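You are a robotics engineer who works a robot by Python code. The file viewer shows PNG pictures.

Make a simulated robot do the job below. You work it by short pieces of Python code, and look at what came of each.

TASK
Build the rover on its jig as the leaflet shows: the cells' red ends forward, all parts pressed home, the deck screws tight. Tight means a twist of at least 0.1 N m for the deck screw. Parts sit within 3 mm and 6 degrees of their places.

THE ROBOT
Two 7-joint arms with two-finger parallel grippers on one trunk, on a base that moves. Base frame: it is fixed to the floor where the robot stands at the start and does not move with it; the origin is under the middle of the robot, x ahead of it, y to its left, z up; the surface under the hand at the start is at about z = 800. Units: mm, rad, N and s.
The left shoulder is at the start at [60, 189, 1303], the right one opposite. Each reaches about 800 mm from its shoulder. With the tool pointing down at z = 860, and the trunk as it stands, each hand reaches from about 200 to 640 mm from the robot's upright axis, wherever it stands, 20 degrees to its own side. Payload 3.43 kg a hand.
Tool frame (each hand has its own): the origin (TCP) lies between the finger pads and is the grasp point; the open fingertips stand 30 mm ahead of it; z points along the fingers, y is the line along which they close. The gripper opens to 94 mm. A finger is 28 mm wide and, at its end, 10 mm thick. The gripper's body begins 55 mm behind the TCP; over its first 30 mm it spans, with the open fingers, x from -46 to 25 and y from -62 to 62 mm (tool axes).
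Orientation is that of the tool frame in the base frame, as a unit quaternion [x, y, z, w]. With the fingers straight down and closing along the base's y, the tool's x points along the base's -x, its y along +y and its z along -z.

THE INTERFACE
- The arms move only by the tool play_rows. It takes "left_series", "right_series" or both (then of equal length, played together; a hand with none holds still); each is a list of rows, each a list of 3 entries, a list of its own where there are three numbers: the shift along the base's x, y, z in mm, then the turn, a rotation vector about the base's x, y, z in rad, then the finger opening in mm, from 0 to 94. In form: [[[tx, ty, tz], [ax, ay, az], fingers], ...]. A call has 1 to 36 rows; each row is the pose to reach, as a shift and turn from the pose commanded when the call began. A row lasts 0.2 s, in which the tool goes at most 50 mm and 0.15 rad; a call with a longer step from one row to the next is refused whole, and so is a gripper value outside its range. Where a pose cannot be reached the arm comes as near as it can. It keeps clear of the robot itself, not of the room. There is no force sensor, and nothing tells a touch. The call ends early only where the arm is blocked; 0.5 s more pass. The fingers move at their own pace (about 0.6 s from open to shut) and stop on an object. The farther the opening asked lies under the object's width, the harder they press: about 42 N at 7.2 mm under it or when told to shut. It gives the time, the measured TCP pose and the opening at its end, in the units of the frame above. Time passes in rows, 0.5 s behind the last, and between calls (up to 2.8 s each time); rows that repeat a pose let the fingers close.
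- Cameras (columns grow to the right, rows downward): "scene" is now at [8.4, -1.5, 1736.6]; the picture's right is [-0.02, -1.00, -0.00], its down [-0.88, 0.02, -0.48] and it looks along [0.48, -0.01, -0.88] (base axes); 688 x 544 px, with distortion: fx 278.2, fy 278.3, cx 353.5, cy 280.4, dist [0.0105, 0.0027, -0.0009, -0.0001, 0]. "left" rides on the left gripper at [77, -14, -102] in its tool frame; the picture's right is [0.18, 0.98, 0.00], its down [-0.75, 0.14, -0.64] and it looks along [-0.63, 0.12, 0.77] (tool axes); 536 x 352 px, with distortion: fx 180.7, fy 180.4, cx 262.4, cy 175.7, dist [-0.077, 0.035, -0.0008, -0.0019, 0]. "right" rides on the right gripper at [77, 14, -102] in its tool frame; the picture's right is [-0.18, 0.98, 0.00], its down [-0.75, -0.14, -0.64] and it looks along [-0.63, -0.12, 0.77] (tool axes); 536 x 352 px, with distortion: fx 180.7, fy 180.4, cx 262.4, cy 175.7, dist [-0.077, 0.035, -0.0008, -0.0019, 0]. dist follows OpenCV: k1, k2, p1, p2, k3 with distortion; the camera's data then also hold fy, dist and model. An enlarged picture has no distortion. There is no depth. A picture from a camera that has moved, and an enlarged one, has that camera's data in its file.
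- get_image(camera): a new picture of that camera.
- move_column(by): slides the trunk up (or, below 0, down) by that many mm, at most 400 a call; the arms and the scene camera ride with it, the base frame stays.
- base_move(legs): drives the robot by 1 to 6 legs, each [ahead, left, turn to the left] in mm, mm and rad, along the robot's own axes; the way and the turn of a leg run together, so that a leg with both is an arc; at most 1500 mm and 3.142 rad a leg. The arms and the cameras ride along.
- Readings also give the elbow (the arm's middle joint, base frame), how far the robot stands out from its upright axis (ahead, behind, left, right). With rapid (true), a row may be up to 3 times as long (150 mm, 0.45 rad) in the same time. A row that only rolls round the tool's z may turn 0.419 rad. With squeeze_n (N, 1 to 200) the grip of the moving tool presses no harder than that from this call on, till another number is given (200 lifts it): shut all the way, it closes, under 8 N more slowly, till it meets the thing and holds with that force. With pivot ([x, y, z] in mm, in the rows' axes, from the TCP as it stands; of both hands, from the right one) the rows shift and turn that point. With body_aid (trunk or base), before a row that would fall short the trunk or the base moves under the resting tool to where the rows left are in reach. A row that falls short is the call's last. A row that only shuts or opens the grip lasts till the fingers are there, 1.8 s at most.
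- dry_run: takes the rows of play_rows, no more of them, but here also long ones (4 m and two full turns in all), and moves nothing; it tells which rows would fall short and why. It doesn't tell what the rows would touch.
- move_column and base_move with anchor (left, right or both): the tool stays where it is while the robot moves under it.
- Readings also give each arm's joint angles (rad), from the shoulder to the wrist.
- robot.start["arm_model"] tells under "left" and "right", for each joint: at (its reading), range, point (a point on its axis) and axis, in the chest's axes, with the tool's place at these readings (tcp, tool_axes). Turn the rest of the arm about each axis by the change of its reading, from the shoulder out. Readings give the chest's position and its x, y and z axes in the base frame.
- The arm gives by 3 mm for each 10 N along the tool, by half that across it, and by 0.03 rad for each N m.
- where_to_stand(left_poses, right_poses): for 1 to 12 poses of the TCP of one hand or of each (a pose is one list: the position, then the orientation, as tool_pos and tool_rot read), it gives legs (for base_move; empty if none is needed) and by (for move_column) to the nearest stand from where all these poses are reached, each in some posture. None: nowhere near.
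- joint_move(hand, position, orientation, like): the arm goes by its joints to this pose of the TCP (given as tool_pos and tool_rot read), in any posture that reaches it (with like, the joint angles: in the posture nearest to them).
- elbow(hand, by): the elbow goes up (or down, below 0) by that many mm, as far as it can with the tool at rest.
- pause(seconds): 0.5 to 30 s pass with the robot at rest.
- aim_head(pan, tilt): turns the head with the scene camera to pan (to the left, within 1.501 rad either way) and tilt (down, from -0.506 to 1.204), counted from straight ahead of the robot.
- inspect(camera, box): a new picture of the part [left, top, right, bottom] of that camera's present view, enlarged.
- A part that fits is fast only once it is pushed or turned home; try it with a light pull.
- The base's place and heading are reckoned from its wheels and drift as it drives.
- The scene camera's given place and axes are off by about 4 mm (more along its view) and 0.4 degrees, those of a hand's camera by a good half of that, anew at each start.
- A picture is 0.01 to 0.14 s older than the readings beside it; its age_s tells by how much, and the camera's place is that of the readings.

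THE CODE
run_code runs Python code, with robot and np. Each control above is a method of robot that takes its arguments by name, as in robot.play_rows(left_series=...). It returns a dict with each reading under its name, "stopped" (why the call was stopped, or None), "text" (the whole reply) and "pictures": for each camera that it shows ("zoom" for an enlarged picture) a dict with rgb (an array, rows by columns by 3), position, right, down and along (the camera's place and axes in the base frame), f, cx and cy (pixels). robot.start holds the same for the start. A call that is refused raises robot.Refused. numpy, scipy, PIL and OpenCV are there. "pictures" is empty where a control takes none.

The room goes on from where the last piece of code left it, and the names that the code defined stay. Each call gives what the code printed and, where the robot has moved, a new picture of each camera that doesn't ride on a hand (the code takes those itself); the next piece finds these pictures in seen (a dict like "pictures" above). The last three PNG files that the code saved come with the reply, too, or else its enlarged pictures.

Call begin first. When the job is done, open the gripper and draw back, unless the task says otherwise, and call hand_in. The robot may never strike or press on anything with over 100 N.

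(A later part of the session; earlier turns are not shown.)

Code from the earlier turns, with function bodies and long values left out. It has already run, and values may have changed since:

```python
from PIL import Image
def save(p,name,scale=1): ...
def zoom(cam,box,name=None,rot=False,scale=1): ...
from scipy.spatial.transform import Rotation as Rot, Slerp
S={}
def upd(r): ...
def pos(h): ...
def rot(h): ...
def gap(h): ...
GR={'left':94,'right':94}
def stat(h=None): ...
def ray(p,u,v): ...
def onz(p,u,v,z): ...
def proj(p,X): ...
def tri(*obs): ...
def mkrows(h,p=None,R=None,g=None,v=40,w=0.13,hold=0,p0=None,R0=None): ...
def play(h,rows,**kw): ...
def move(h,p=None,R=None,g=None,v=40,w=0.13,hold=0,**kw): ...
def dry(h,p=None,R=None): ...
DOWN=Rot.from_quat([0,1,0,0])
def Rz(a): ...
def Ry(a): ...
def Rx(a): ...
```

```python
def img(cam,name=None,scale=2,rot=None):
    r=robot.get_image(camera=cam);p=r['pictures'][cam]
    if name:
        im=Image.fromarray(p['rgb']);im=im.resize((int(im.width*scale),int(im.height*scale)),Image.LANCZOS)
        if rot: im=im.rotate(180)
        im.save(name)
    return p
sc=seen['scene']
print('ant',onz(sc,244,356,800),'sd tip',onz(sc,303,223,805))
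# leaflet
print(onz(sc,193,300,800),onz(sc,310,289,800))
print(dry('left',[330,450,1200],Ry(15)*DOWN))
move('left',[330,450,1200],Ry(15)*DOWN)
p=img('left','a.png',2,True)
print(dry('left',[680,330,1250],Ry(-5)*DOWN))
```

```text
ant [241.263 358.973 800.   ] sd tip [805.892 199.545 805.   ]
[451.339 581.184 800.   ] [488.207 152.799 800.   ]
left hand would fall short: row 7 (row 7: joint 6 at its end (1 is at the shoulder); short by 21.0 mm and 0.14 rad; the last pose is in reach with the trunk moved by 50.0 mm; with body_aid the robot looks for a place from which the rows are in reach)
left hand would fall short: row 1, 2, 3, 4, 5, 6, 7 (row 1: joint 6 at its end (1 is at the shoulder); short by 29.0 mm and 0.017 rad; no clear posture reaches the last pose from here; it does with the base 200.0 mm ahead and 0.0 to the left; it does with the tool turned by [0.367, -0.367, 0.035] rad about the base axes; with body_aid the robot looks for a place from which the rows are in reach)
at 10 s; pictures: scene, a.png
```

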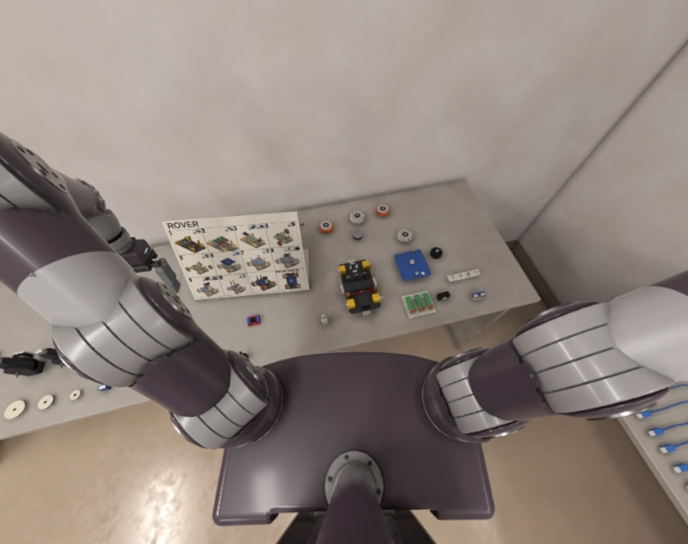

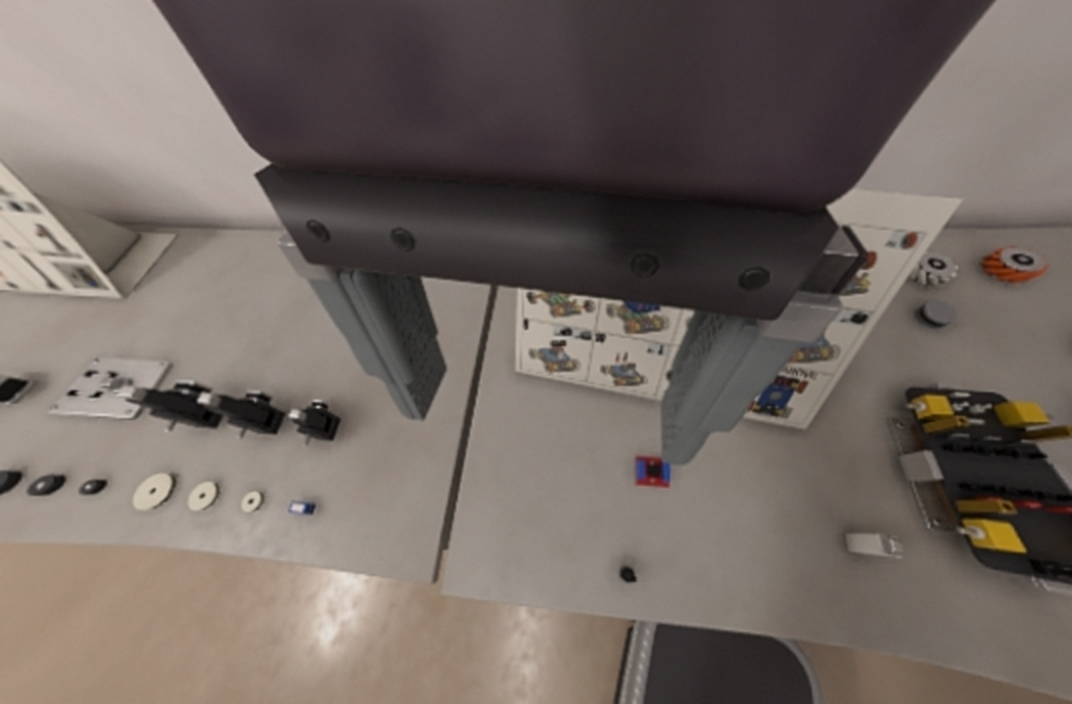

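```python
def go(h,p=None,R=None,g=None,v=40,w=0.13,hold=0,**kw):
    t=dry(h,p,R)
    if not t.startswith('every row'):
        raise RuntimeError('not moved: '+t)
    return move(h,p,R,g,v,w,hold,**kw)
go('left',[150,520,1150],Rz(70)*DOWN)
go('right',[400,-300,1120],DOWN)
print(dry('right',[680,-120,1050],Rz(70)*Ry(-20)*DOWN))
print(dry('right',[720,-120,1050],Rz(80)*Ry(-20)*DOWN))
print(dry('right',[660,-120,1050],Rz(70)*DOWN))
```

```text
right hand would fall short: row 7 (row 7: joint 6 at its end (1 is at the shoulder); short by 31.0 mm and 0.105 rad; no clear posture reaches the last pose from here; it does with the base 100.0 mm ahead and 0.0 to the left; it does with the tool turned by [-0.175, -0.471, -0.175] rad about the base axes; with body_aid the robot looks for a place from which the rows are in reach)
right hand would fall short: row 7, 8 (row 7: joint 6 at its end (1 is at the shoulder); short by 46.0 mm and 0.175 rad; no clear posture reaches the last pose from here; it does with the base 200.0 mm ahead and 0.0 to the left; with body_aid the robot looks for a place from which the rows are in reach)
right hand would fall short: row 6, 7 (row 6: joint 6 at its end (1 is at the shoulder); short by 18.0 mm and 0.07 rad; no clear posture reaches the last pose from here; it does with the base 100.0 mm ahead and 0.0 to the left; it does with the tool turned by [-0.175, -0.489, 0.0] rad about the base axes; with body_aid the robot looks for a place from which the rows are in reach)
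at 16 s; pictures: scene
```

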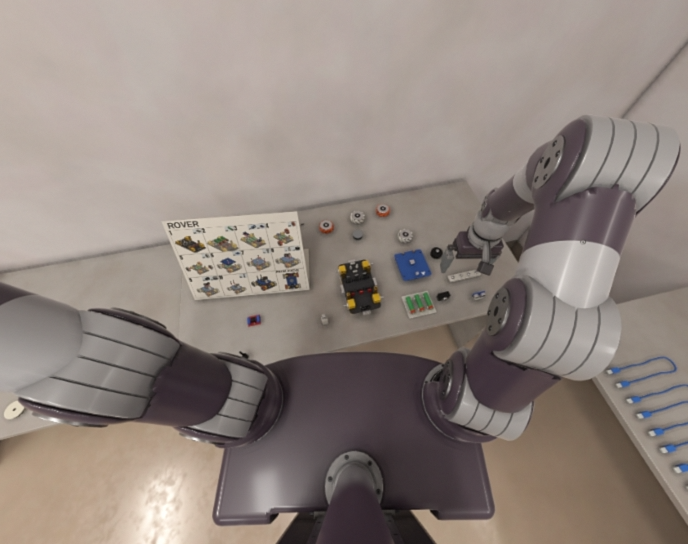

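```python
R=Ry(-25)*Rz(75)*DOWN
print(dry('right',[720,-130,1030],R))
go('right',[720,-130,1030],R)
p=img('right','a.png',2,True);stat('right')
```

```text
every row is in reach
right [ 722.3 -129.7 1025.5] z [ 0.415 -0.007 -0.91 ] y [-0.879  0.257 -0.402] gap 94.1 q [-0.103  1.494 -0.002  0.525 -0.073  0.698 -1.161]
at 19 s; pictures: scene, a.png
```

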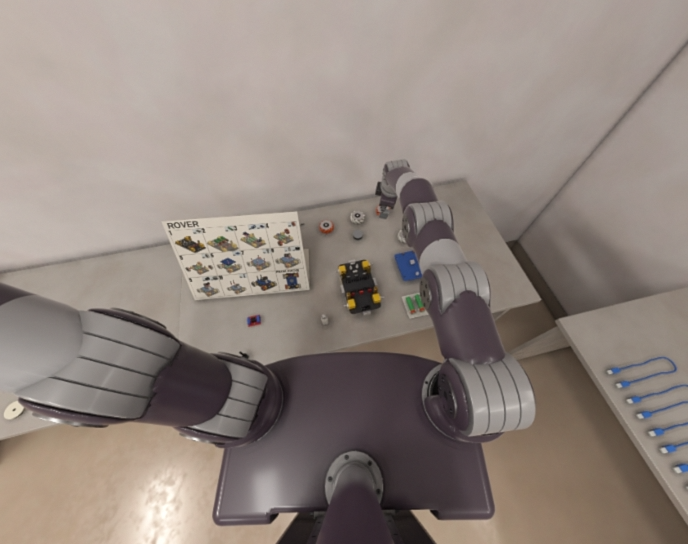

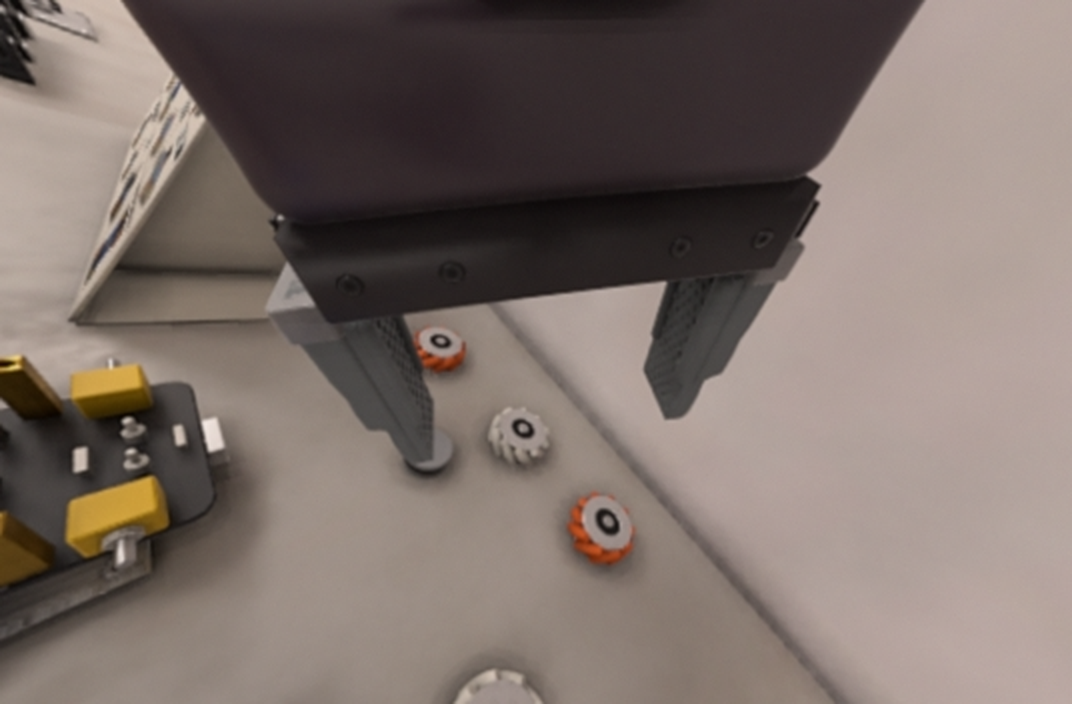

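```python
R=Rx(35)*Ry(-20)*Rz(75)*DOWN
print(R.as_matrix()[:,2])
go('right',[740,-40,1040],R)
p=img('right','a.png',2,True);stat('right')
```

```text
[ 0.342  0.539 -0.77 ]
Traceback (most recent call last):
  File "code11", line 4, in <module>
    go('right',[740,-40,1040],R)
    ~~^^^^^^^^^^^^^^^^^^^^^^^^^^
  File "code9", line 5, in go
    raise RuntimeError('not moved: '+t)
RuntimeError: not moved: right hand would fall short: row 2, 3, 4 (row 2: the arm is stretched; short by 16.0 mm and 0.087 rad; no clear posture reaches the last pose from here; it does with the base 100.0 mm ahead and 0.0 to the left; it does with the tool turned by [-0.122, -0.384, -0.332] rad about the base axes; with body_aid the robot looks for a place from which the rows are in reach)
at 19 s; pictures: scene
```

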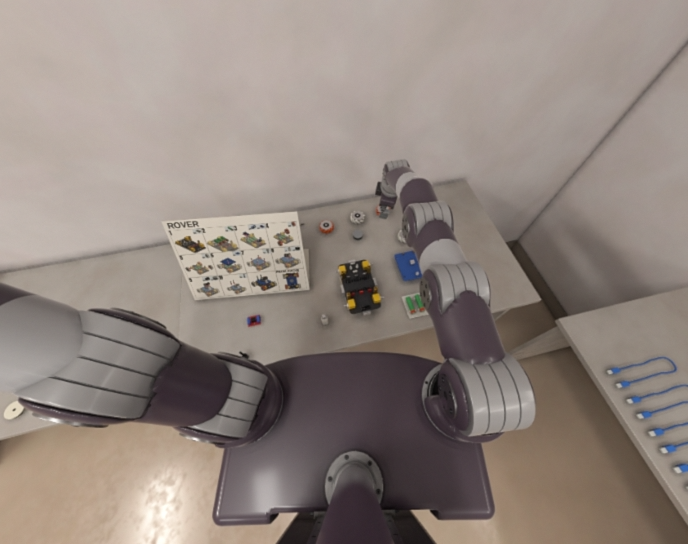

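```python
go('right',[690,-30,1040],R)
p=img('right','a.png',2,True);stat('right')
```

```text
right [ 688.6  -29.5 1044.1] z [ 0.348  0.54  -0.766] y [-0.906  0.403 -0.127] gap 94.1 q [-0.084  1.302  0.216  0.648  0.894  0.714 -1.735]
at 21 s; pictures: scene, a.png
```

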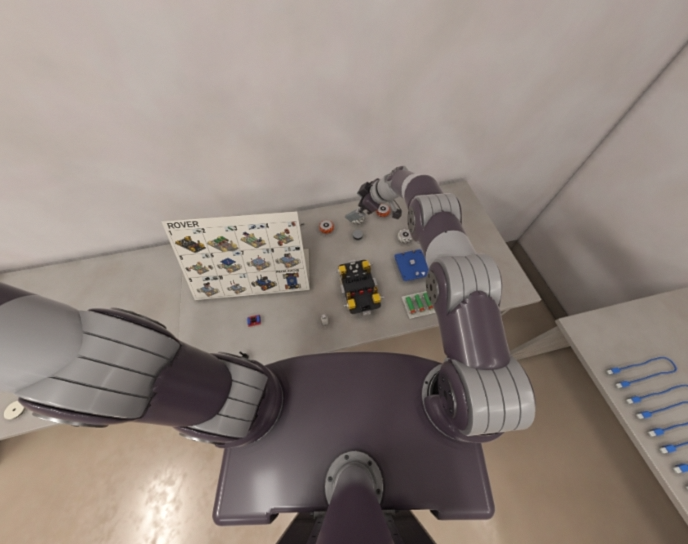

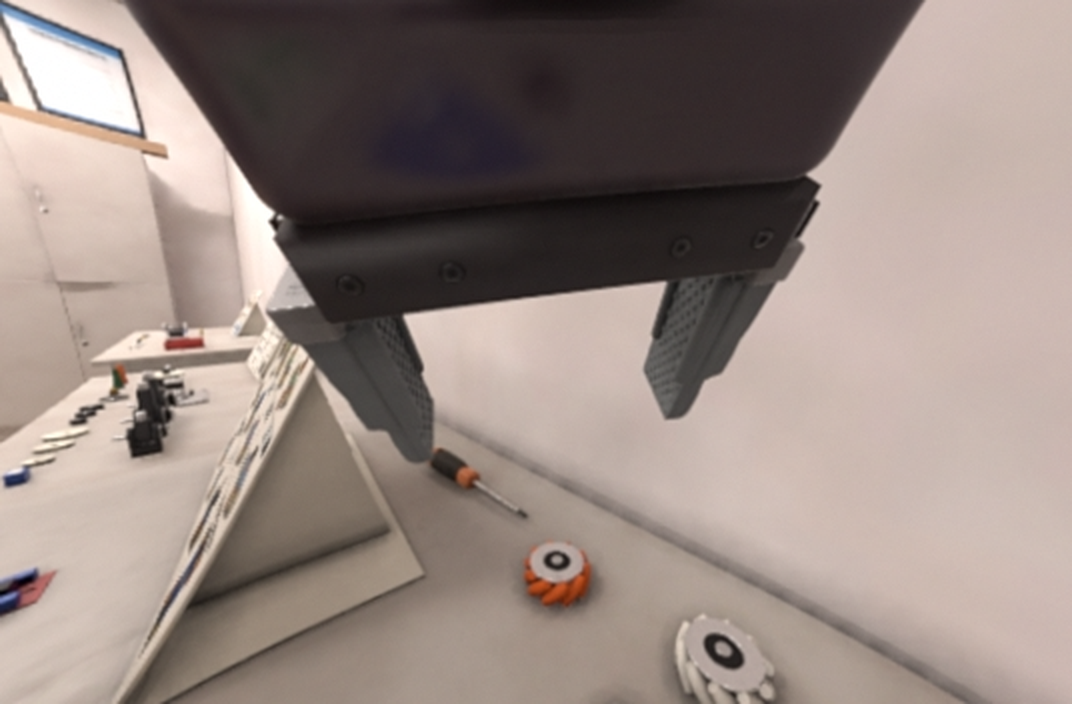

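```python
pA=p
def zr(cam,box,name,scale=2):
    # box given in the 2x, 180deg-rotated picture
    l,t,r_,b=box
    return zoom(cam,[536-r_/2,352-b/2,536-l/2,352-t/2],name,True,scale)
z=zr('right',[330,380,630,580],'a.png')
R=Rx(35)*Ry(-25)*Rz(105)*DOWN
go('right',[700,0,1070],R)
p=img('right','b.png',2,True);stat('right')
```

```text
right [ 700.8    0.5 1069. ] z [ 0.416  0.518 -0.748] y [-0.879  0.02  -0.476] gap 94.1 q [-0.145  1.241  0.29   0.579  0.86   0.642 -2.154]
at 22 s; pictures: scene, a.png, b.png
```

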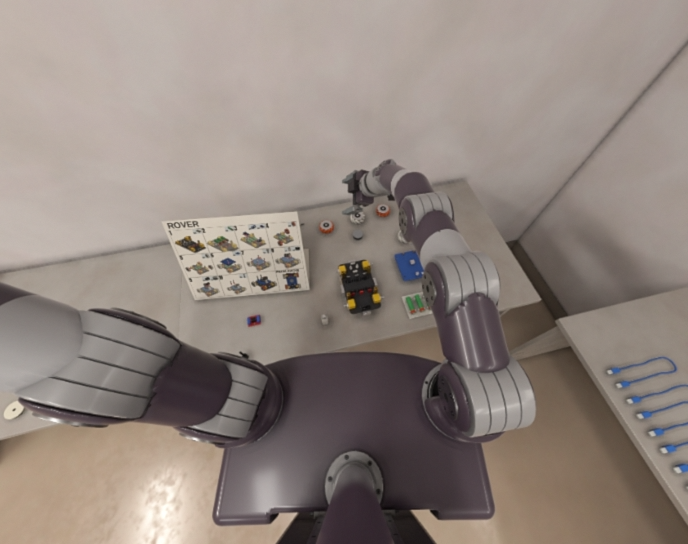

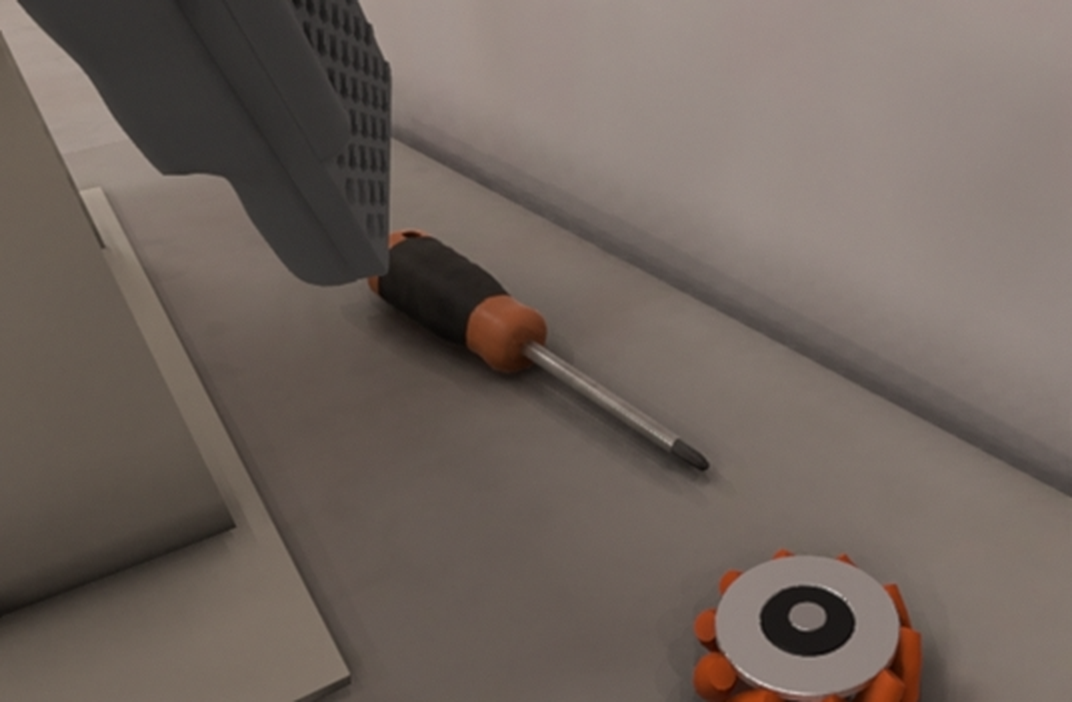

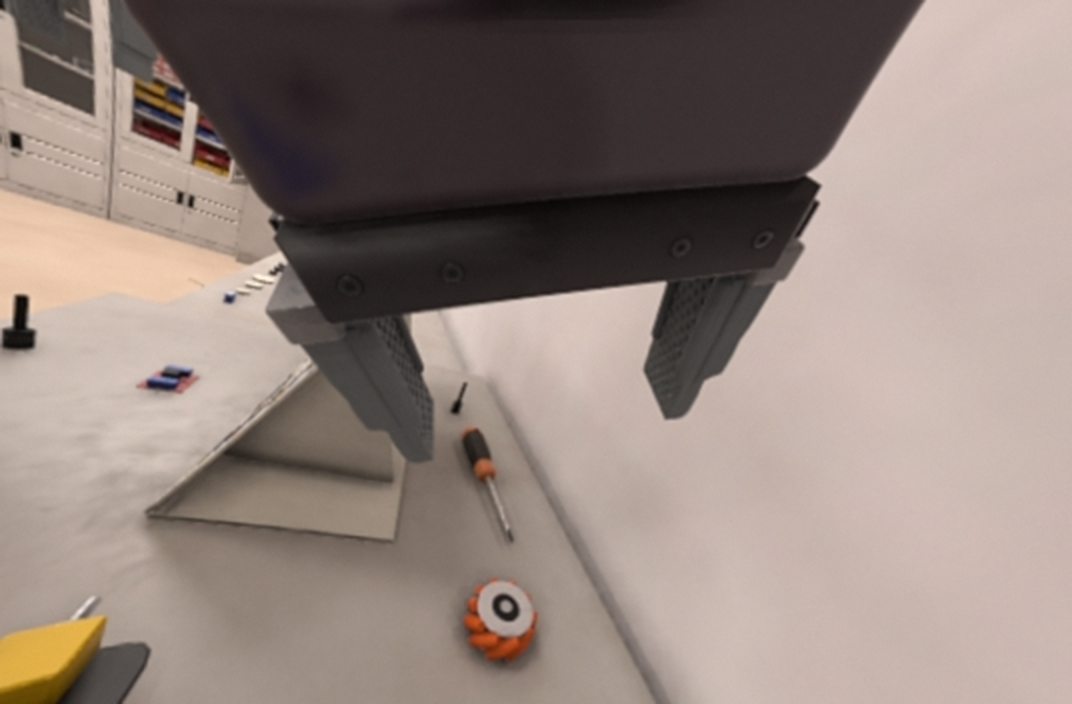

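```python
pB=p
def U(u,v,s=2,rot=True,shape=(352,536)):
    # coords in a saved (scaled, rotated) picture -> raw pixel coords
    u=(u+.5)/s-.5; v=(v+.5)/s-.5
    return (shape[1]-1-u,shape[0]-1-v) if rot else (u,v)
for n,uv,zz in [('ant2',(455,412),800),('sd tip',(511,541),805),('sd end',(469,431),812),('leaf base corner back',(393,540),803),('leaf front',(148,514),803),('wall',(660,704),800),('wall2',(490,385),800),('ant1',(18,345),800),('wheel',(505,607),824)]:
    print(n,onz(pB,*U(*uv),zz))
sc=seen['scene']
print('leaf top R',tri((sc,297,210.5),(pA,*U(300,345))))
for zz in (1000,1050,1100): print(zz,onz(sc,297,210.5,zz),onz(sc,162,220,zz))
print('table corners',onz(sc,465,178,800),onz(sc,541,300,800),onz(sc,262,362,800),onz(sc,305,209,800))
```

```text
ant2 [729.364 477.996 800.   ]
sd tip [808.584 198.863 805.   ]
sd end [752.99  403.982 812.   ]
leaf base corner back [682.718 172.982 803.   ]
leaf front [494.143 157.48  803.   ]
wall [933.978  51.759 800.   ]
wall2 [801.845 654.994 800.   ]
ant1 [244.92  354.368 800.   ]
wheel [786.521 103.061 824.   ]
leaf top R (array([ 622.467,  165.411, 1048.426]), array([24.444, 24.444]))
1000 [ 700.73   184.851 1000.   ] [ 664.383  642.479 1000.   ]
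1050 [ 654.116  172.454 1050.   ] [ 620.217  599.256 1050.   ]
1100 [ 607.502  160.057 1100.   ] [ 576.052  556.034 1100.   ]
table corners [1077.953 -559.873  800.   ] [ 429.084 -703.787  800.   ] [222.684 299.23  800.   ] [895.465 199.27  800.   ]
at 22 s; pictures: none, as the robot has not moved
```

```python
go('right',[600,-150,1100],Ry(-20)*Rz(60)*DOWN)
go('right',[400,-330,1120],DOWN)
go('right',[200,-560,1100],Rz(-60)*DOWN)
R=Rx(25)*Rz(90)*DOWN
print(dry('right',[150,-560,1050],R))
go('right',[150,-560,1050],R)
p=img('right','a.png',2,True);stat('right')
```

```text
right hand would fall short: row 13, 14 (row 13: joint 6 at its end (1 is at the shoulder); short by 3.0 mm and 0.087 rad; the last pose is in reach with the trunk moved by 50.0 mm; with body_aid the robot looks for a place from which the rows are in reach)
Traceback (most recent call last):
  File "code15", line 7, in <module>
    go('right',[150,-560,1050],R)
    ~~^^^^^^^^^^^^^^^^^^^^^^^^^^^
  File "code9", line 5, in go
    raise RuntimeError('not moved: '+t)
RuntimeError: not moved: right hand would fall short: row 13, 14 (row 13: joint 6 at its end (1 is at the shoulder); short by 3.0 mm and 0.087 rad; the last pose is in reach with the trunk moved by 50.0 mm; with body_aid the robot looks for a place from which the rows are in reach)
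at 30 s; pictures: scene
```

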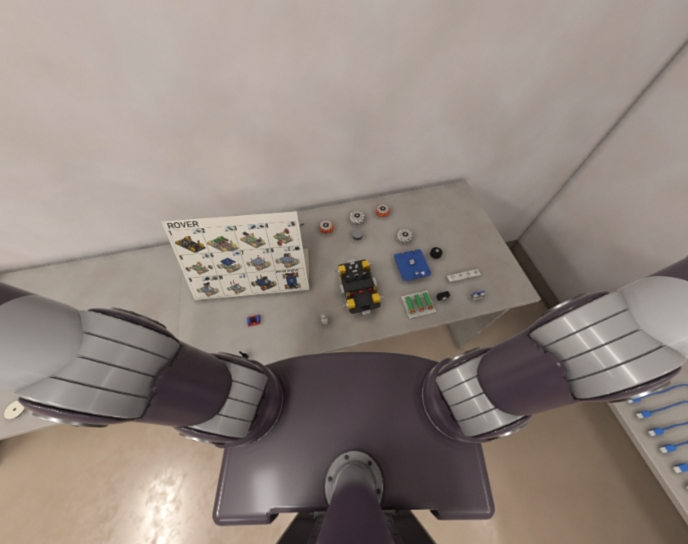

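```python
R=Rx(12)*Rz(90)*DOWN
go('right',[150,-560,1030],R)
p=img('right','a.png',2,True);stat('right')
```

```text
right [ 147.7 -558.5 1029.9] z [-0.002  0.209 -0.978] y [-1.    -0.002  0.001] gap 94.1 q [ 1.361  0.714  0.524  1.419  0.061  0.695 -2.985]
at 34 s; pictures: scene, a.png
```

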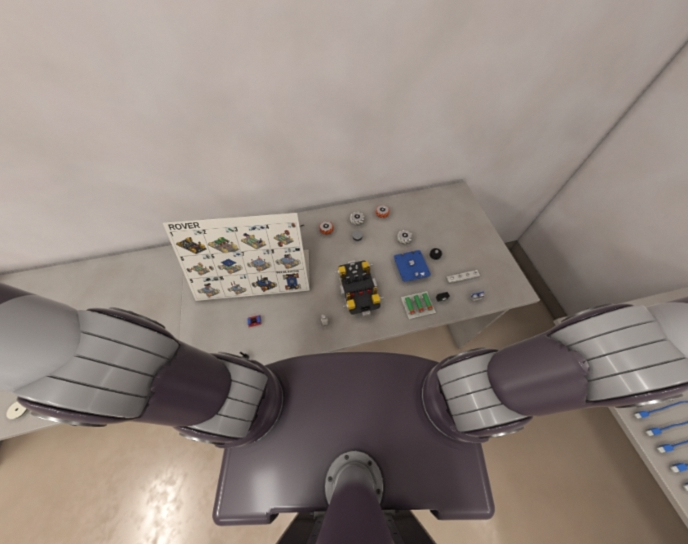

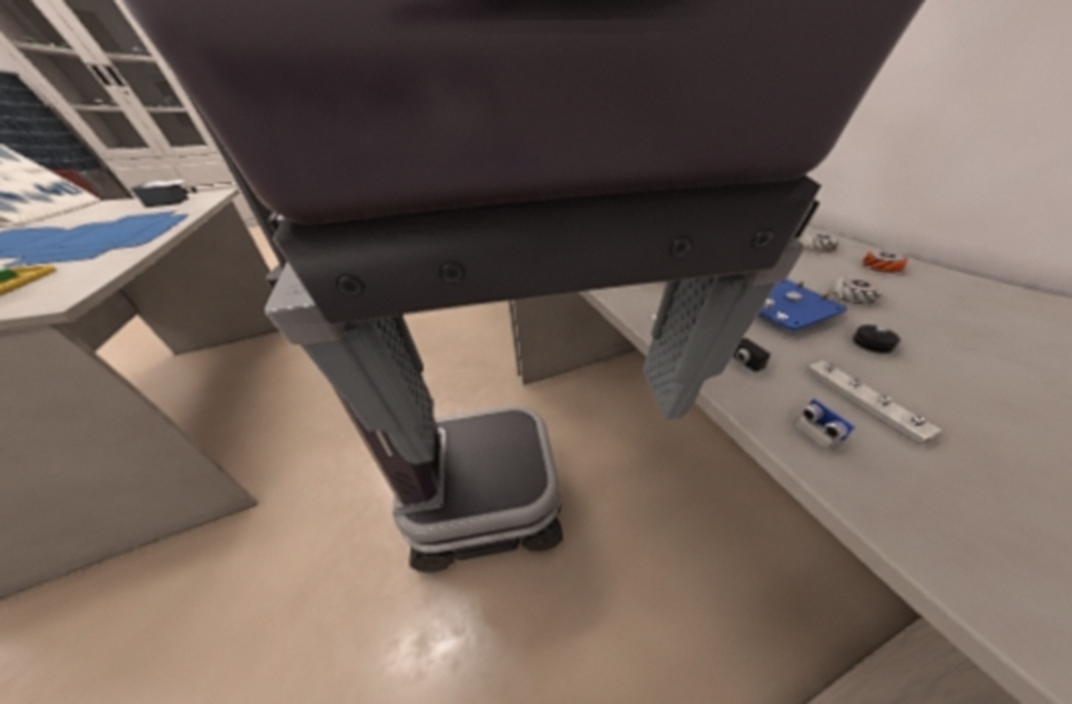

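```python
go('right',[150,-520,1150],Rz(-70)*DOWN)
AM=robot.start['arm_model']
def fk_chest(h,q,allj=False):
    m=AM[h];R=np.eye(3);t=np.zeros(3);pts=[];axs=[]
    for i in range(7):
        a=np.array(m['axis'][i],float);a/=np.linalg.norm(a);p=np.array(m['point'][i],float)
        pts.append(R@p+t);axs.append(R@a)
        Ri=Rot.from_rotvec(a*(q[i]-m['at'][i])).as_matrix()
        t=R@(p-Ri@p)+t;R=R@Ri
    P=R@np.array(m['tcp'])+t;Rt=R@np.array(m['tool_axes']).T
    return (P,Rt,np.array(pts),np.array(axs)) if allj else (P,Rt)
def chest(): return np.array(S['chest position'],float),np.array(S['chest axes'],float).T
def fk(h,q=None):
    q=S[h+'_joint angles'] if q is None else q
    c,A=chest();P,R=fk_chest(h,q);return c+A@P,A@R
for h in('left','right'): print(h,fk(h)[0],pos(h),(Rot.from_matrix(fk(h)[1])*rot(h).inv()).as_rotvec())
sc=seen['scene']
z=zoom('scene',[315,245,405,325])
P=[onz(z,u/2,v/2,900) for u,v in [(447,351),(805,275),(898,565),(525,648)]]
print(np.array(P),np.mean(P,0))
a=P[0]-P[3];b=P[1]-P[2];print(np.degrees(np.arctan2(a[1],a[0])),np.degrees(np.arctan2(b[1],b[0])))
a=P[0]-P[1];b=P[3]-P[2];print(np.degrees(np.arctan2(-a[0],a[1])),np.degrees(np.arctan2(-b[0],b[1])))
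```

```text
left [ 144.538  520.721 1150.7  ] [ 145.4  520.2 1149. ] [-0.001  0.001 -0.001]
right [ 150.1   -519.739 1151.639] [ 150.8 -520.7 1150.6] [-0.    -0.002 -0.001]
[[512.729  28.572 900.   ]
 [534.25  -66.345 900.   ]
 [447.131 -85.92  900.   ]
 [425.567   9.066 900.   ]] [479.919 -28.657 900.   ]
12.61439138778473 12.663325387942844
12.77486304183077 12.791189041983717
at 39 s; pictures: scene, 066_zoom.png
```

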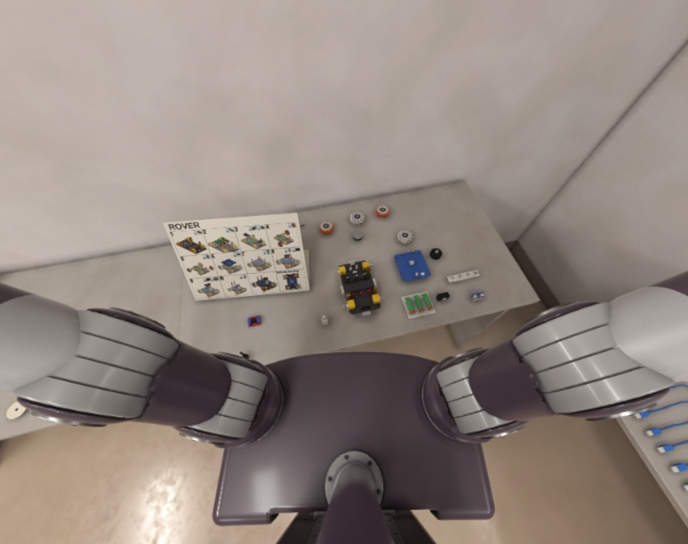

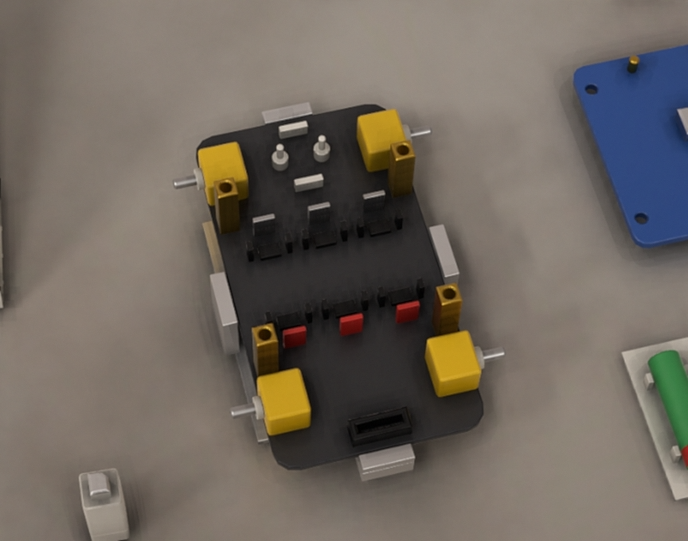

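```python
r=upd(robot.base_move(legs=[[90,-117,0],[0,0,0.219]]));print(r['text'])
```

```text
clock: 41.7
left_tool_pos: [118.9, 417.8, 1150.5]
left_tool_rot: [-0.662, 0.749, 0.002, 0.002]
left_finger_gap: 94.1
left_joint angles: [1.318, 0.344, 0.291, 1.981, 0.0, 0.524, -0.096]
left_elbow: [113.3, 255.2, 1573.2]
right_tool_pos: [355.6, -593.5, 1150.3]
right_tool_rot: [0.479, 0.878, 0.0, 0.0]
right_finger_gap: 94.1
right_joint angles: [1.302, 0.244, 0.476, 1.855, -0.003, 0.565, -0.075]
right_elbow: [276.7, -439.7, 1564.2]
trunk travel left (down, up): [-887.0, 103.0]
robot x, y, heading: [91.7, -124.0, 0.226]
stands out: [261.0, 262.0, 569.0, 571.0]
chest position: [93.4, -120.6, 1315.3]
chest axes: [[0.9748, 0.2233, -0.0001], [-0.2233, 0.9748, 0.0003], [0.0002, -0.0003, 1.0]]
head pan, tilt: [-0.021, 1.066]
at 42 s; pictures: scene
```

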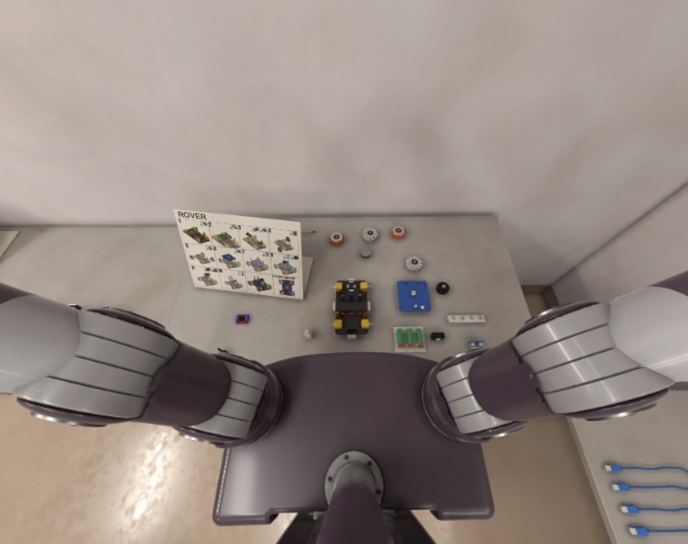

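```python
lib='''
import numpy as np, cv2, time, pickle
from PIL import Image, ImageDraw
from scipy.spatial.transform import Rotation as Rot
from scipy.optimize import least_squares
def RW(): return Rz(WF[2])
def toW(p): return RW().inv().apply(np.array(p,float)-[WF[0],WF[1],0])
def frW(p): return RW().apply(np.array(p,float))+[WF[0],WF[1],0]
def pos(h): return toW(S[h+'_tool_pos'])
def rot(h): return RW().inv()*Rot.from_quat(S[h+'_tool_rot'])
def rows2base(rows): return [[RW().apply(r[0]).tolist(),RW().apply(r[1]).tolist(),float(r[2])] for r in rows]
def play(h,rows,**kw):
    r=robot.play_rows(**{h+'_series':rows2base(rows)},**kw);upd(r);GR[h]=rows[-1][2]
    if r['stopped']: print('STOPPED',r['stopped'])
    S['text']=r['text']
    return r
def dry(h,p=None,R=None):
    rows=mkrows(h,p,R,None,60,0.2)
    return robot.dry_run(**{h+'_series':rows2base(rows[:36])})['text']
def camW(p,cam):
    q=dict(p);Ri=RW().inv()
    q['position']=toW(p['position'])
    for k in('right','down','along'): q[k]=Ri.apply(p[k])
    q['cam']=cam
    q['raw']=(q['position'].copy(),np.stack([q['right'],q['down'],q['along']],1))
    q['tcp']={h:(pos(h),rot(h)) for h in('left','right')}
    q['gap']={h:gap(h) for h in('left','right')}
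    q['q']={h:np.array(S[h+'_joint angles']) for h in('left','right')}
    return recal(q)
def recal(q):
    o,M=q['raw'];c=CAL[q['cam']]
    U_,_,V_=np.linalg.svd(M);M=U_@V_
    q['position']=o+M@c[:3];M=M@Rot.from_rotvec(c[3:6]).as_matrix()
    q['right'],q['down'],q['along']=M.T
    return q
def img(cam,name=None,scale=2,rot=True):
    r=robot.get_image(camera=cam);p=camW(r['pictures'][cam],cam)
    if name:
        im=Image.fromarray(p['rgb']);im=im.resize((int(im.width*scale),int(im.height*scale)),Image.LANCZOS)
        if rot and cam!='scene': im=im.rotate(180)
        im.save(name)
    return p
def zoomW(cam,box):
    r=robot.inspect(camera=cam,box=[int(b) for b in box]);return camW(r['pictures']['zoom'],cam)
def Kof(p): return np.array([[p['f'],0,p['cx']],[0,p.get('fy',p['f']),p['cy']],[0,0,1.]])
def Mof(p): return np.stack([p['right'],p['down'],p['along']],1)
def look(cam,X,half=40,up=(0,0,1),n=900,name=None,base=None,aspect=1.0,gamma=1.0):
    """virtual view centred on X, +-half mm wide there, stitched from enlarged pictures"""
    b=img(cam) if base is None else base
    X=np.array(X,float);o=b['position'];a=X-o;D=np.linalg.norm(a);a/=D
    up=np.array(up,float)
    if np.linalg.norm(np.cross(a,up))<0.3: up=np.array([1.,0,0])
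    rt=np.cross(a,up);rt/=np.linalg.norm(rt);dn=np.cross(a,rt)
    m=int(n*aspect);f=n/2*D/half
    v=dict(b);v.pop('dist',None);v.pop('fy',None)
    v.update(position=o,right=rt,down=dn,along=a,f=f,cx=(n-1)/2,cy=(m-1)/2)
    v['M0']=Mof(b).T@Mof(v)
    H0,W0=b['rgb'].shape[:2]
    g=np.array([[u,w] for u in np.linspace(0,n-1,7) for w in np.linspace(0,m-1,7)])
    pts=np.array([o+ray(v,*q)[1]*D for q in g]);ok=(pts-o)@b['along']>0.35*D
    uv=np.atleast_2d(proj(b,pts[ok]))
    l,t=np.maximum(uv.min(0)-2,0);r_,bt=np.minimum(uv.max(0)+2,[W0,H0])
    zf=float(np.clip(f/b['f']*1.0,1.3,6))
    tw,th=W0/zf,H0/zf
    nx=int(np.ceil((r_-l)/(tw*.9)));ny=int(np.ceil((bt-t)/(th*.9)))
    acc=np.zeros((m,n,3));ws=np.zeros((m,n))
    for i in range(nx):
        for j in range(ny):
            cx=l+(r_-l)*(i+.5)/nx;cy=t+(bt-t)*(j+.5)/ny
            cx=np.clip(cx,tw/2,W0-tw/2);cy=np.clip(cy,th/2,H0-th/2)
            z=zoomW(cam,[cx-tw/2,cy-th/2,cx+tw/2,cy+th/2])
            Hm=Kof(v)@v['M0'].T@np.linalg.inv(Kof(z))
            hh,ww=z['rgb'].shape[:2]
            wy=np.minimum(np.arange(hh),np.arange(hh)[::-1]);wx=np.minimum(np.arange(ww),np.arange(ww)[::-1])
            wt=np.clip(np.minimum.outer(wy,wx)-2,0,25).astype(np.float32)
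            im=cv2.warpPerspective(z['rgb'],Hm,(n,m),flags=cv2.INTER_CUBIC).astype(float)
            w=cv2.warpPerspective(wt,Hm,(n,m),flags=cv2.INTER_LINEAR)
            acc+=im*w[...,None];ws+=w
    v['rgb']=np.clip(acc/np.maximum(ws,1e-6)[...,None],0,255).astype(np.uint8)
    v['ntiles']=nx*ny
    if name: show(v,name,gamma=gamma)
    return v
def revir(v):
    recal(v);M=Mof(v)@v['M0'];v['right'],v['down'],v['along']=M.T;return v
def show(v,name,lines=(),pts=(),gamma=1.0,grid=0,col=(0,255,255)):
    a=v['rgb']
    if gamma!=1: a=(255*(a/255.)**gamma).astype(np.uint8)
    a=np.ascontiguousarray(a.copy())
    for L in lines:
        c=col
        if isinstance(L,tuple): L,c=L
        uv=np.atleast_2d(proj(v,L));cv2.polylines(a,[np.round(uv*16).astype(np.int32)],False,c,1,cv2.LINE_AA,4)
    for P in pts:
        u,w=proj(v,P);cv2.drawMarker(a,(int(round(u)),int(round(w))),(255,0,255),cv2.MARKER_CROSS,9,1)
    if name: Image.fromarray(a).save(name)
    return a
def circ(c,r,ax=(0,0,1),n=48):
    ax=np.array(ax,float);ax/=np.linalg.norm(ax);e=np.cross(ax,[1,0,0] if abs(ax[0])<.8 else [0,1,0]);e/=np.linalg.norm(e);f=np.cross(ax,e)
    t=np.linspace(0,2*np.pi,n+1);return np.array(c,float)+r*(np.outer(np.cos(t),e)+np.outer(np.sin(t),f))
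def rect(c,a,b,R=None):
    P=np.array([[a,b,0],[a,-b,0],[-a,-b,0],[-a,b,0],[a,b,0]])/2.
    return np.array(c,float)+(P if R is None else R.apply(P))
def box(c,sz,R=None):
    R=Rot.identity() if R is None else R;c=np.array(c,float)
    t=rect(c+R.apply([0,0,sz[2]/2]),sz[0],sz[1],R);b=rect(c-R.apply([0,0,sz[2]/2]),sz[0],sz[1],R)
    return [t,b]+[np.array([t[i],b[i]]) for i in range(4)]
'''
open('lib.py','w').write(lib)
WF=[480.,-29.,12.7];CAL={k:np.zeros(6) for k in('left','right','scene')}
exec(lib)
stat()
go('right',[-100,-300,1100],DOWN)
go('right',[20,0,1020],DOWN)
t=time.time()
p=img('right','a.png')
v=look('right',[0,0,880],110,up=(1,0,0),n=1100,name='b.png',gamma=.7);print(time.time()-t,v['ntiles']);stat('right')
```

```text
left [-254.038  515.255 1150.5  ] z [ 0.002  0.005 -1.   ] y [-0.941  0.338  0.   ] gap 94.1 q [ 1.318  0.344  0.291  1.981  0.     0.524 -0.096]
right [-245.46 -523.34 1150.3 ] z [ 0.  0. -1.] y [0.939 0.343 0.   ] gap 94.1 q [ 1.302  0.244  0.476  1.855 -0.003  0.565 -0.075]
23.291985988616943 12
right [  22.914   -1.576 1023.5  ] z [-0.002 -0.004 -1.   ] y [-0.001  1.    -0.004] gap 94.1 q [-0.482  0.688  0.531  1.492 -0.003  0.435  0.489]
at 46 s; pictures: scene, a.png, b.png
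```

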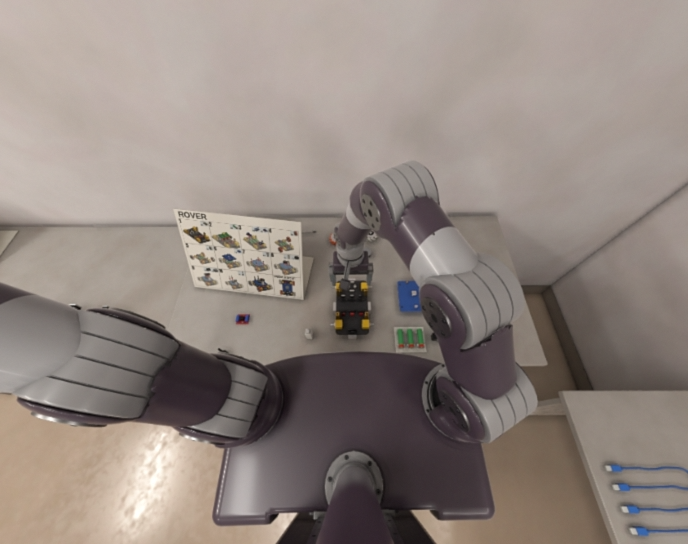

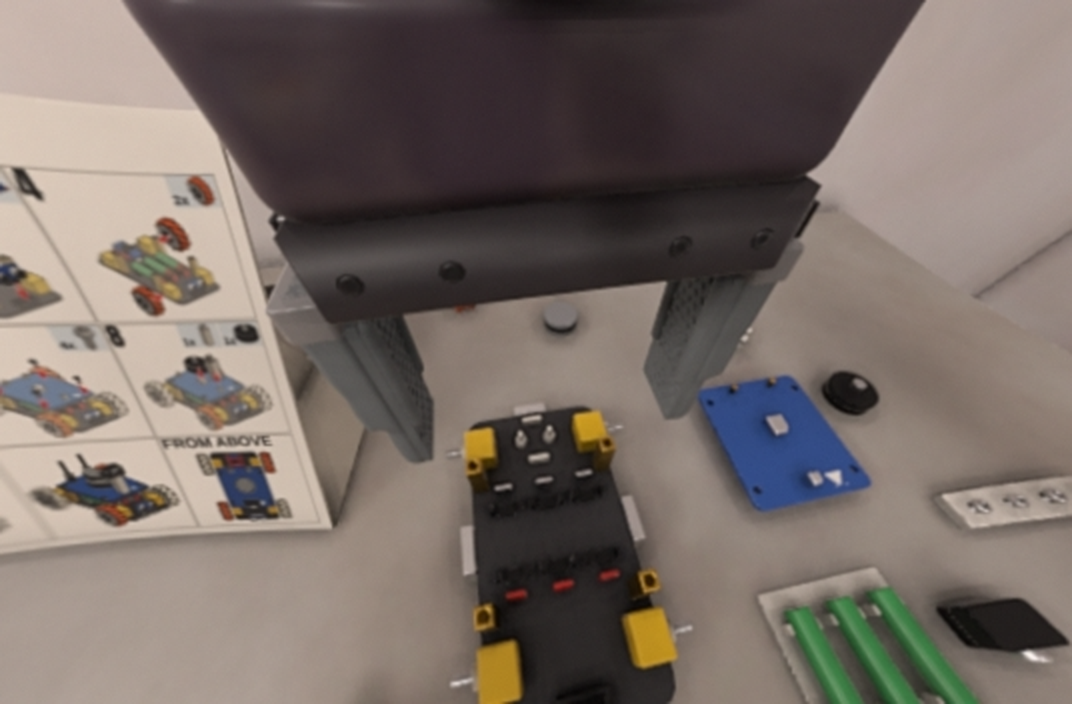

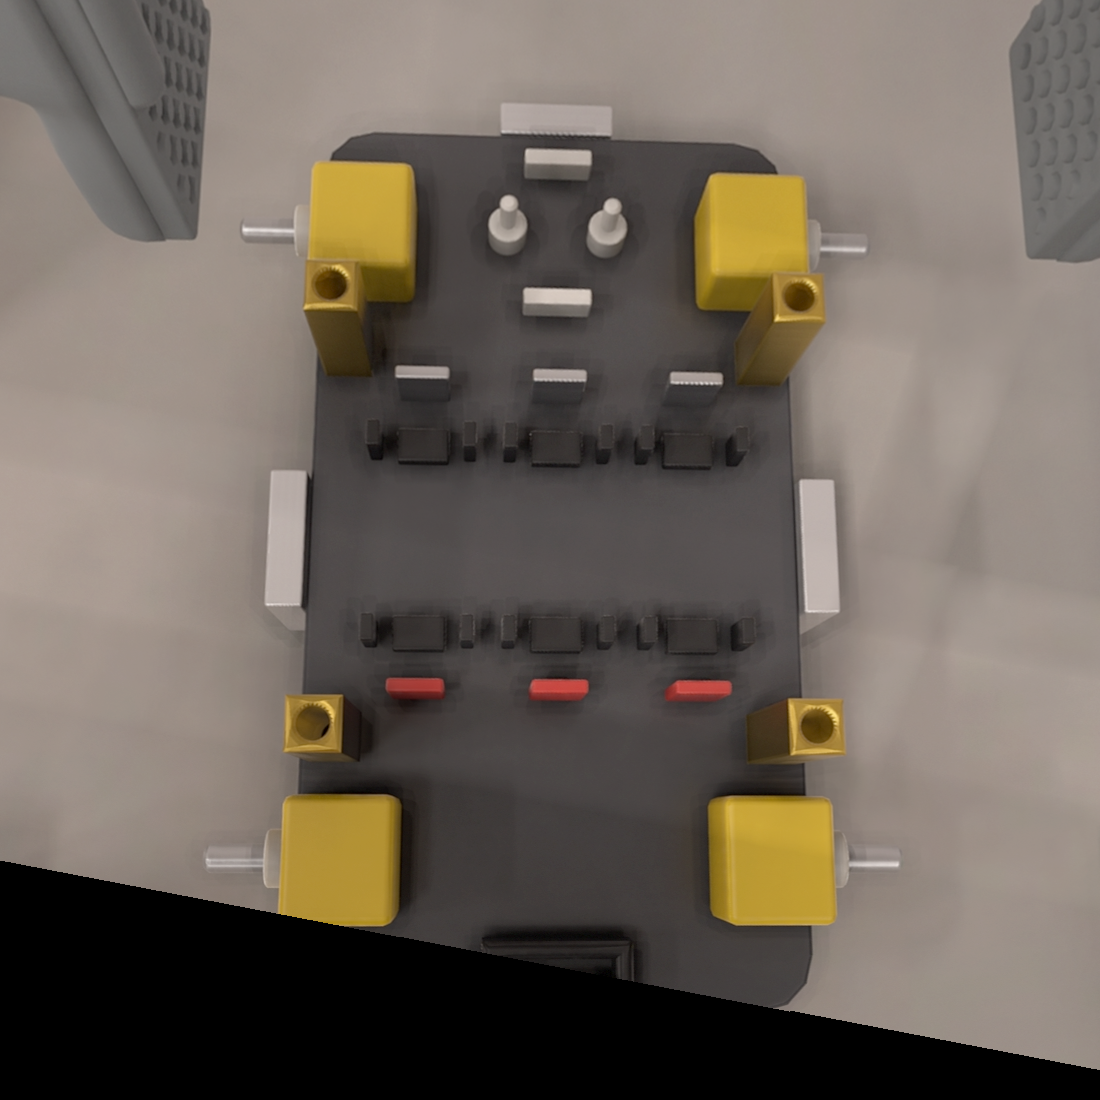

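```python
V=[v]
def rel(h,d=(0,0,0),rv=(0,0,0),g=None,n=1,hold=0,**kw):
    g=GR[h] if g is None else g
    rows=[[(np.array(d,float)*(i+1)/n).tolist(),(np.array(rv,float)*(i+1)/n).tolist(),g] for i in range(n)]
    return play(h,rows+[rows[-1]]*hold,**kw)
def fkW(h): return toW(fk(h)[0])
def rep(t): print(t,pos('right'),fkW('right'),(rot('right')*DOWN.inv()).as_rotvec()*1000,S['chest position'],S['clock'])
rep('now')
for i in range(3):
    upd(robot.pause(seconds=1));rep('pause')
Z=[]
def zz_():
    b=img('right');u,w=proj(b,[0,0,880]);return zoomW('right',[u-67,w-44,u+67,w+44])
Z.append(zz_())
for d in [(0,0,0),(1,0,0),(1,0,0),(-2,0,0),(0,1,0),(0,1,0),(0,-2,0),(0,0,-2),(0,0,2),(20,0,0),(-20,0,0),(0,20,0),(0,-20,0)]:
    rel('right',d,hold=1);rep(str(d));Z.append(zz_())
```

```text
now [  22.914   -1.576 1023.5  ] [  20.949   -1.945 1024.337] [-3.754  2.43   0.762] [93.5, -117.7, 1315.3] 46.5
pause [  23.229   -1.545 1023.4  ] [  22.426   -2.182 1024.704] [-1.988  0.221 -1.226] [94.6, -118.7, 1315.4] 47.5
pause [  23.229   -1.545 1023.4  ] [  22.416   -2.223 1024.662] [-1.988  0.221 -1.226] [94.6, -118.7, 1315.4] 48.5
pause [  23.229   -1.545 1023.4  ] [  22.419   -2.21  1024.662] [-1.988  0.221 -1.226] [94.6, -118.7, 1315.4] 49.5
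(0, 0, 0) [  24.399   -1.808 1023.4  ] [  22.539   -2.978 1025.042] [-1.988  0.221 -1.226] [94.6, -118.6, 1315.4] 50.5
(1, 0, 0) [  24.204   -1.764 1022.9  ] [  22.621   -3.024 1024.258] [-1.988  0.221 -1.226] [94.7, -118.6, 1315.4] 51.2
(1, 0, 0) [  25.626   -1.367 1023.2  ] [  24.618   -2.845 1023.908] [-1.988  0.221 -1.226] [94.6, -118.6, 1315.4] 51.8
(-2, 0, 0) [  21.555   -2.603 1021.2  ] [  21.195   -2.265 1023.356] [-1.988  0.221 -1.226] [94.5, -118.6, 1315.4] 52.3
(0, 1, 0) [  21.797   -1.529 1020.5  ] [  21.247   -0.489 1023.134] [-1.988  0.221 -1.226] [94.6, -118.6, 1315.4] 52.9
(0, 1, 0) [  21.759    0.119 1020.3  ] [  20.584    0.013 1021.796] [-1.988  0.221 -1.226] [94.6, -118.7, 1315.4] 53.4
(0, -2, 0) [  21.419   -0.932 1021.2  ] [  20.865   -1.638 1022.426] [-1.988  0.221 -1.226] [94.6, -118.7, 1315.4] 53.9
(0, 0, -2) [  20.827    0.534 1017.7  ] [  20.989   -1.517 1020.583] [-1.988  0.221 -1.226] [94.6, -118.6, 1315.4] 54.4
(0, 0, 2) [  22.354   -0.425 1021.   ] [  21.987   -2.02  1023.179] [-1.988  0.221 -1.226] [94.6, -118.7, 1315.4] 54.9
(20, 0, 0) [  42.363   -1.244 1021.3  ] [  41.811   -2.814 1022.337] [-1.988  0.221 -1.226] [94.3, -118.7, 1315.4] 55.8
(-20, 0, 0) [  22.099   -2.008 1021.1  ] [  21.584   -2.286 1022.993] [-1.988  0.221 -1.226] [94.5, -118.7, 1315.4] 56.5
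(0, 20, 0) [  24.809   19.113 1020.3  ] [  23.469   18.666 1023.442] [-1.988  0.221 -1.226] [94.6, -118.3, 1315.4] 57.3
(0, -20, 0) [  22.363   -0.837 1022.8  ] [  21.459   -2.666 1023.137] [ 0.     0.    -1.226] [94.6, -118.7, 1315.4] 58.0
at 58 s; pictures: scene, 126_zoom.png, 129_zoom.png, 132_zoom.png
```

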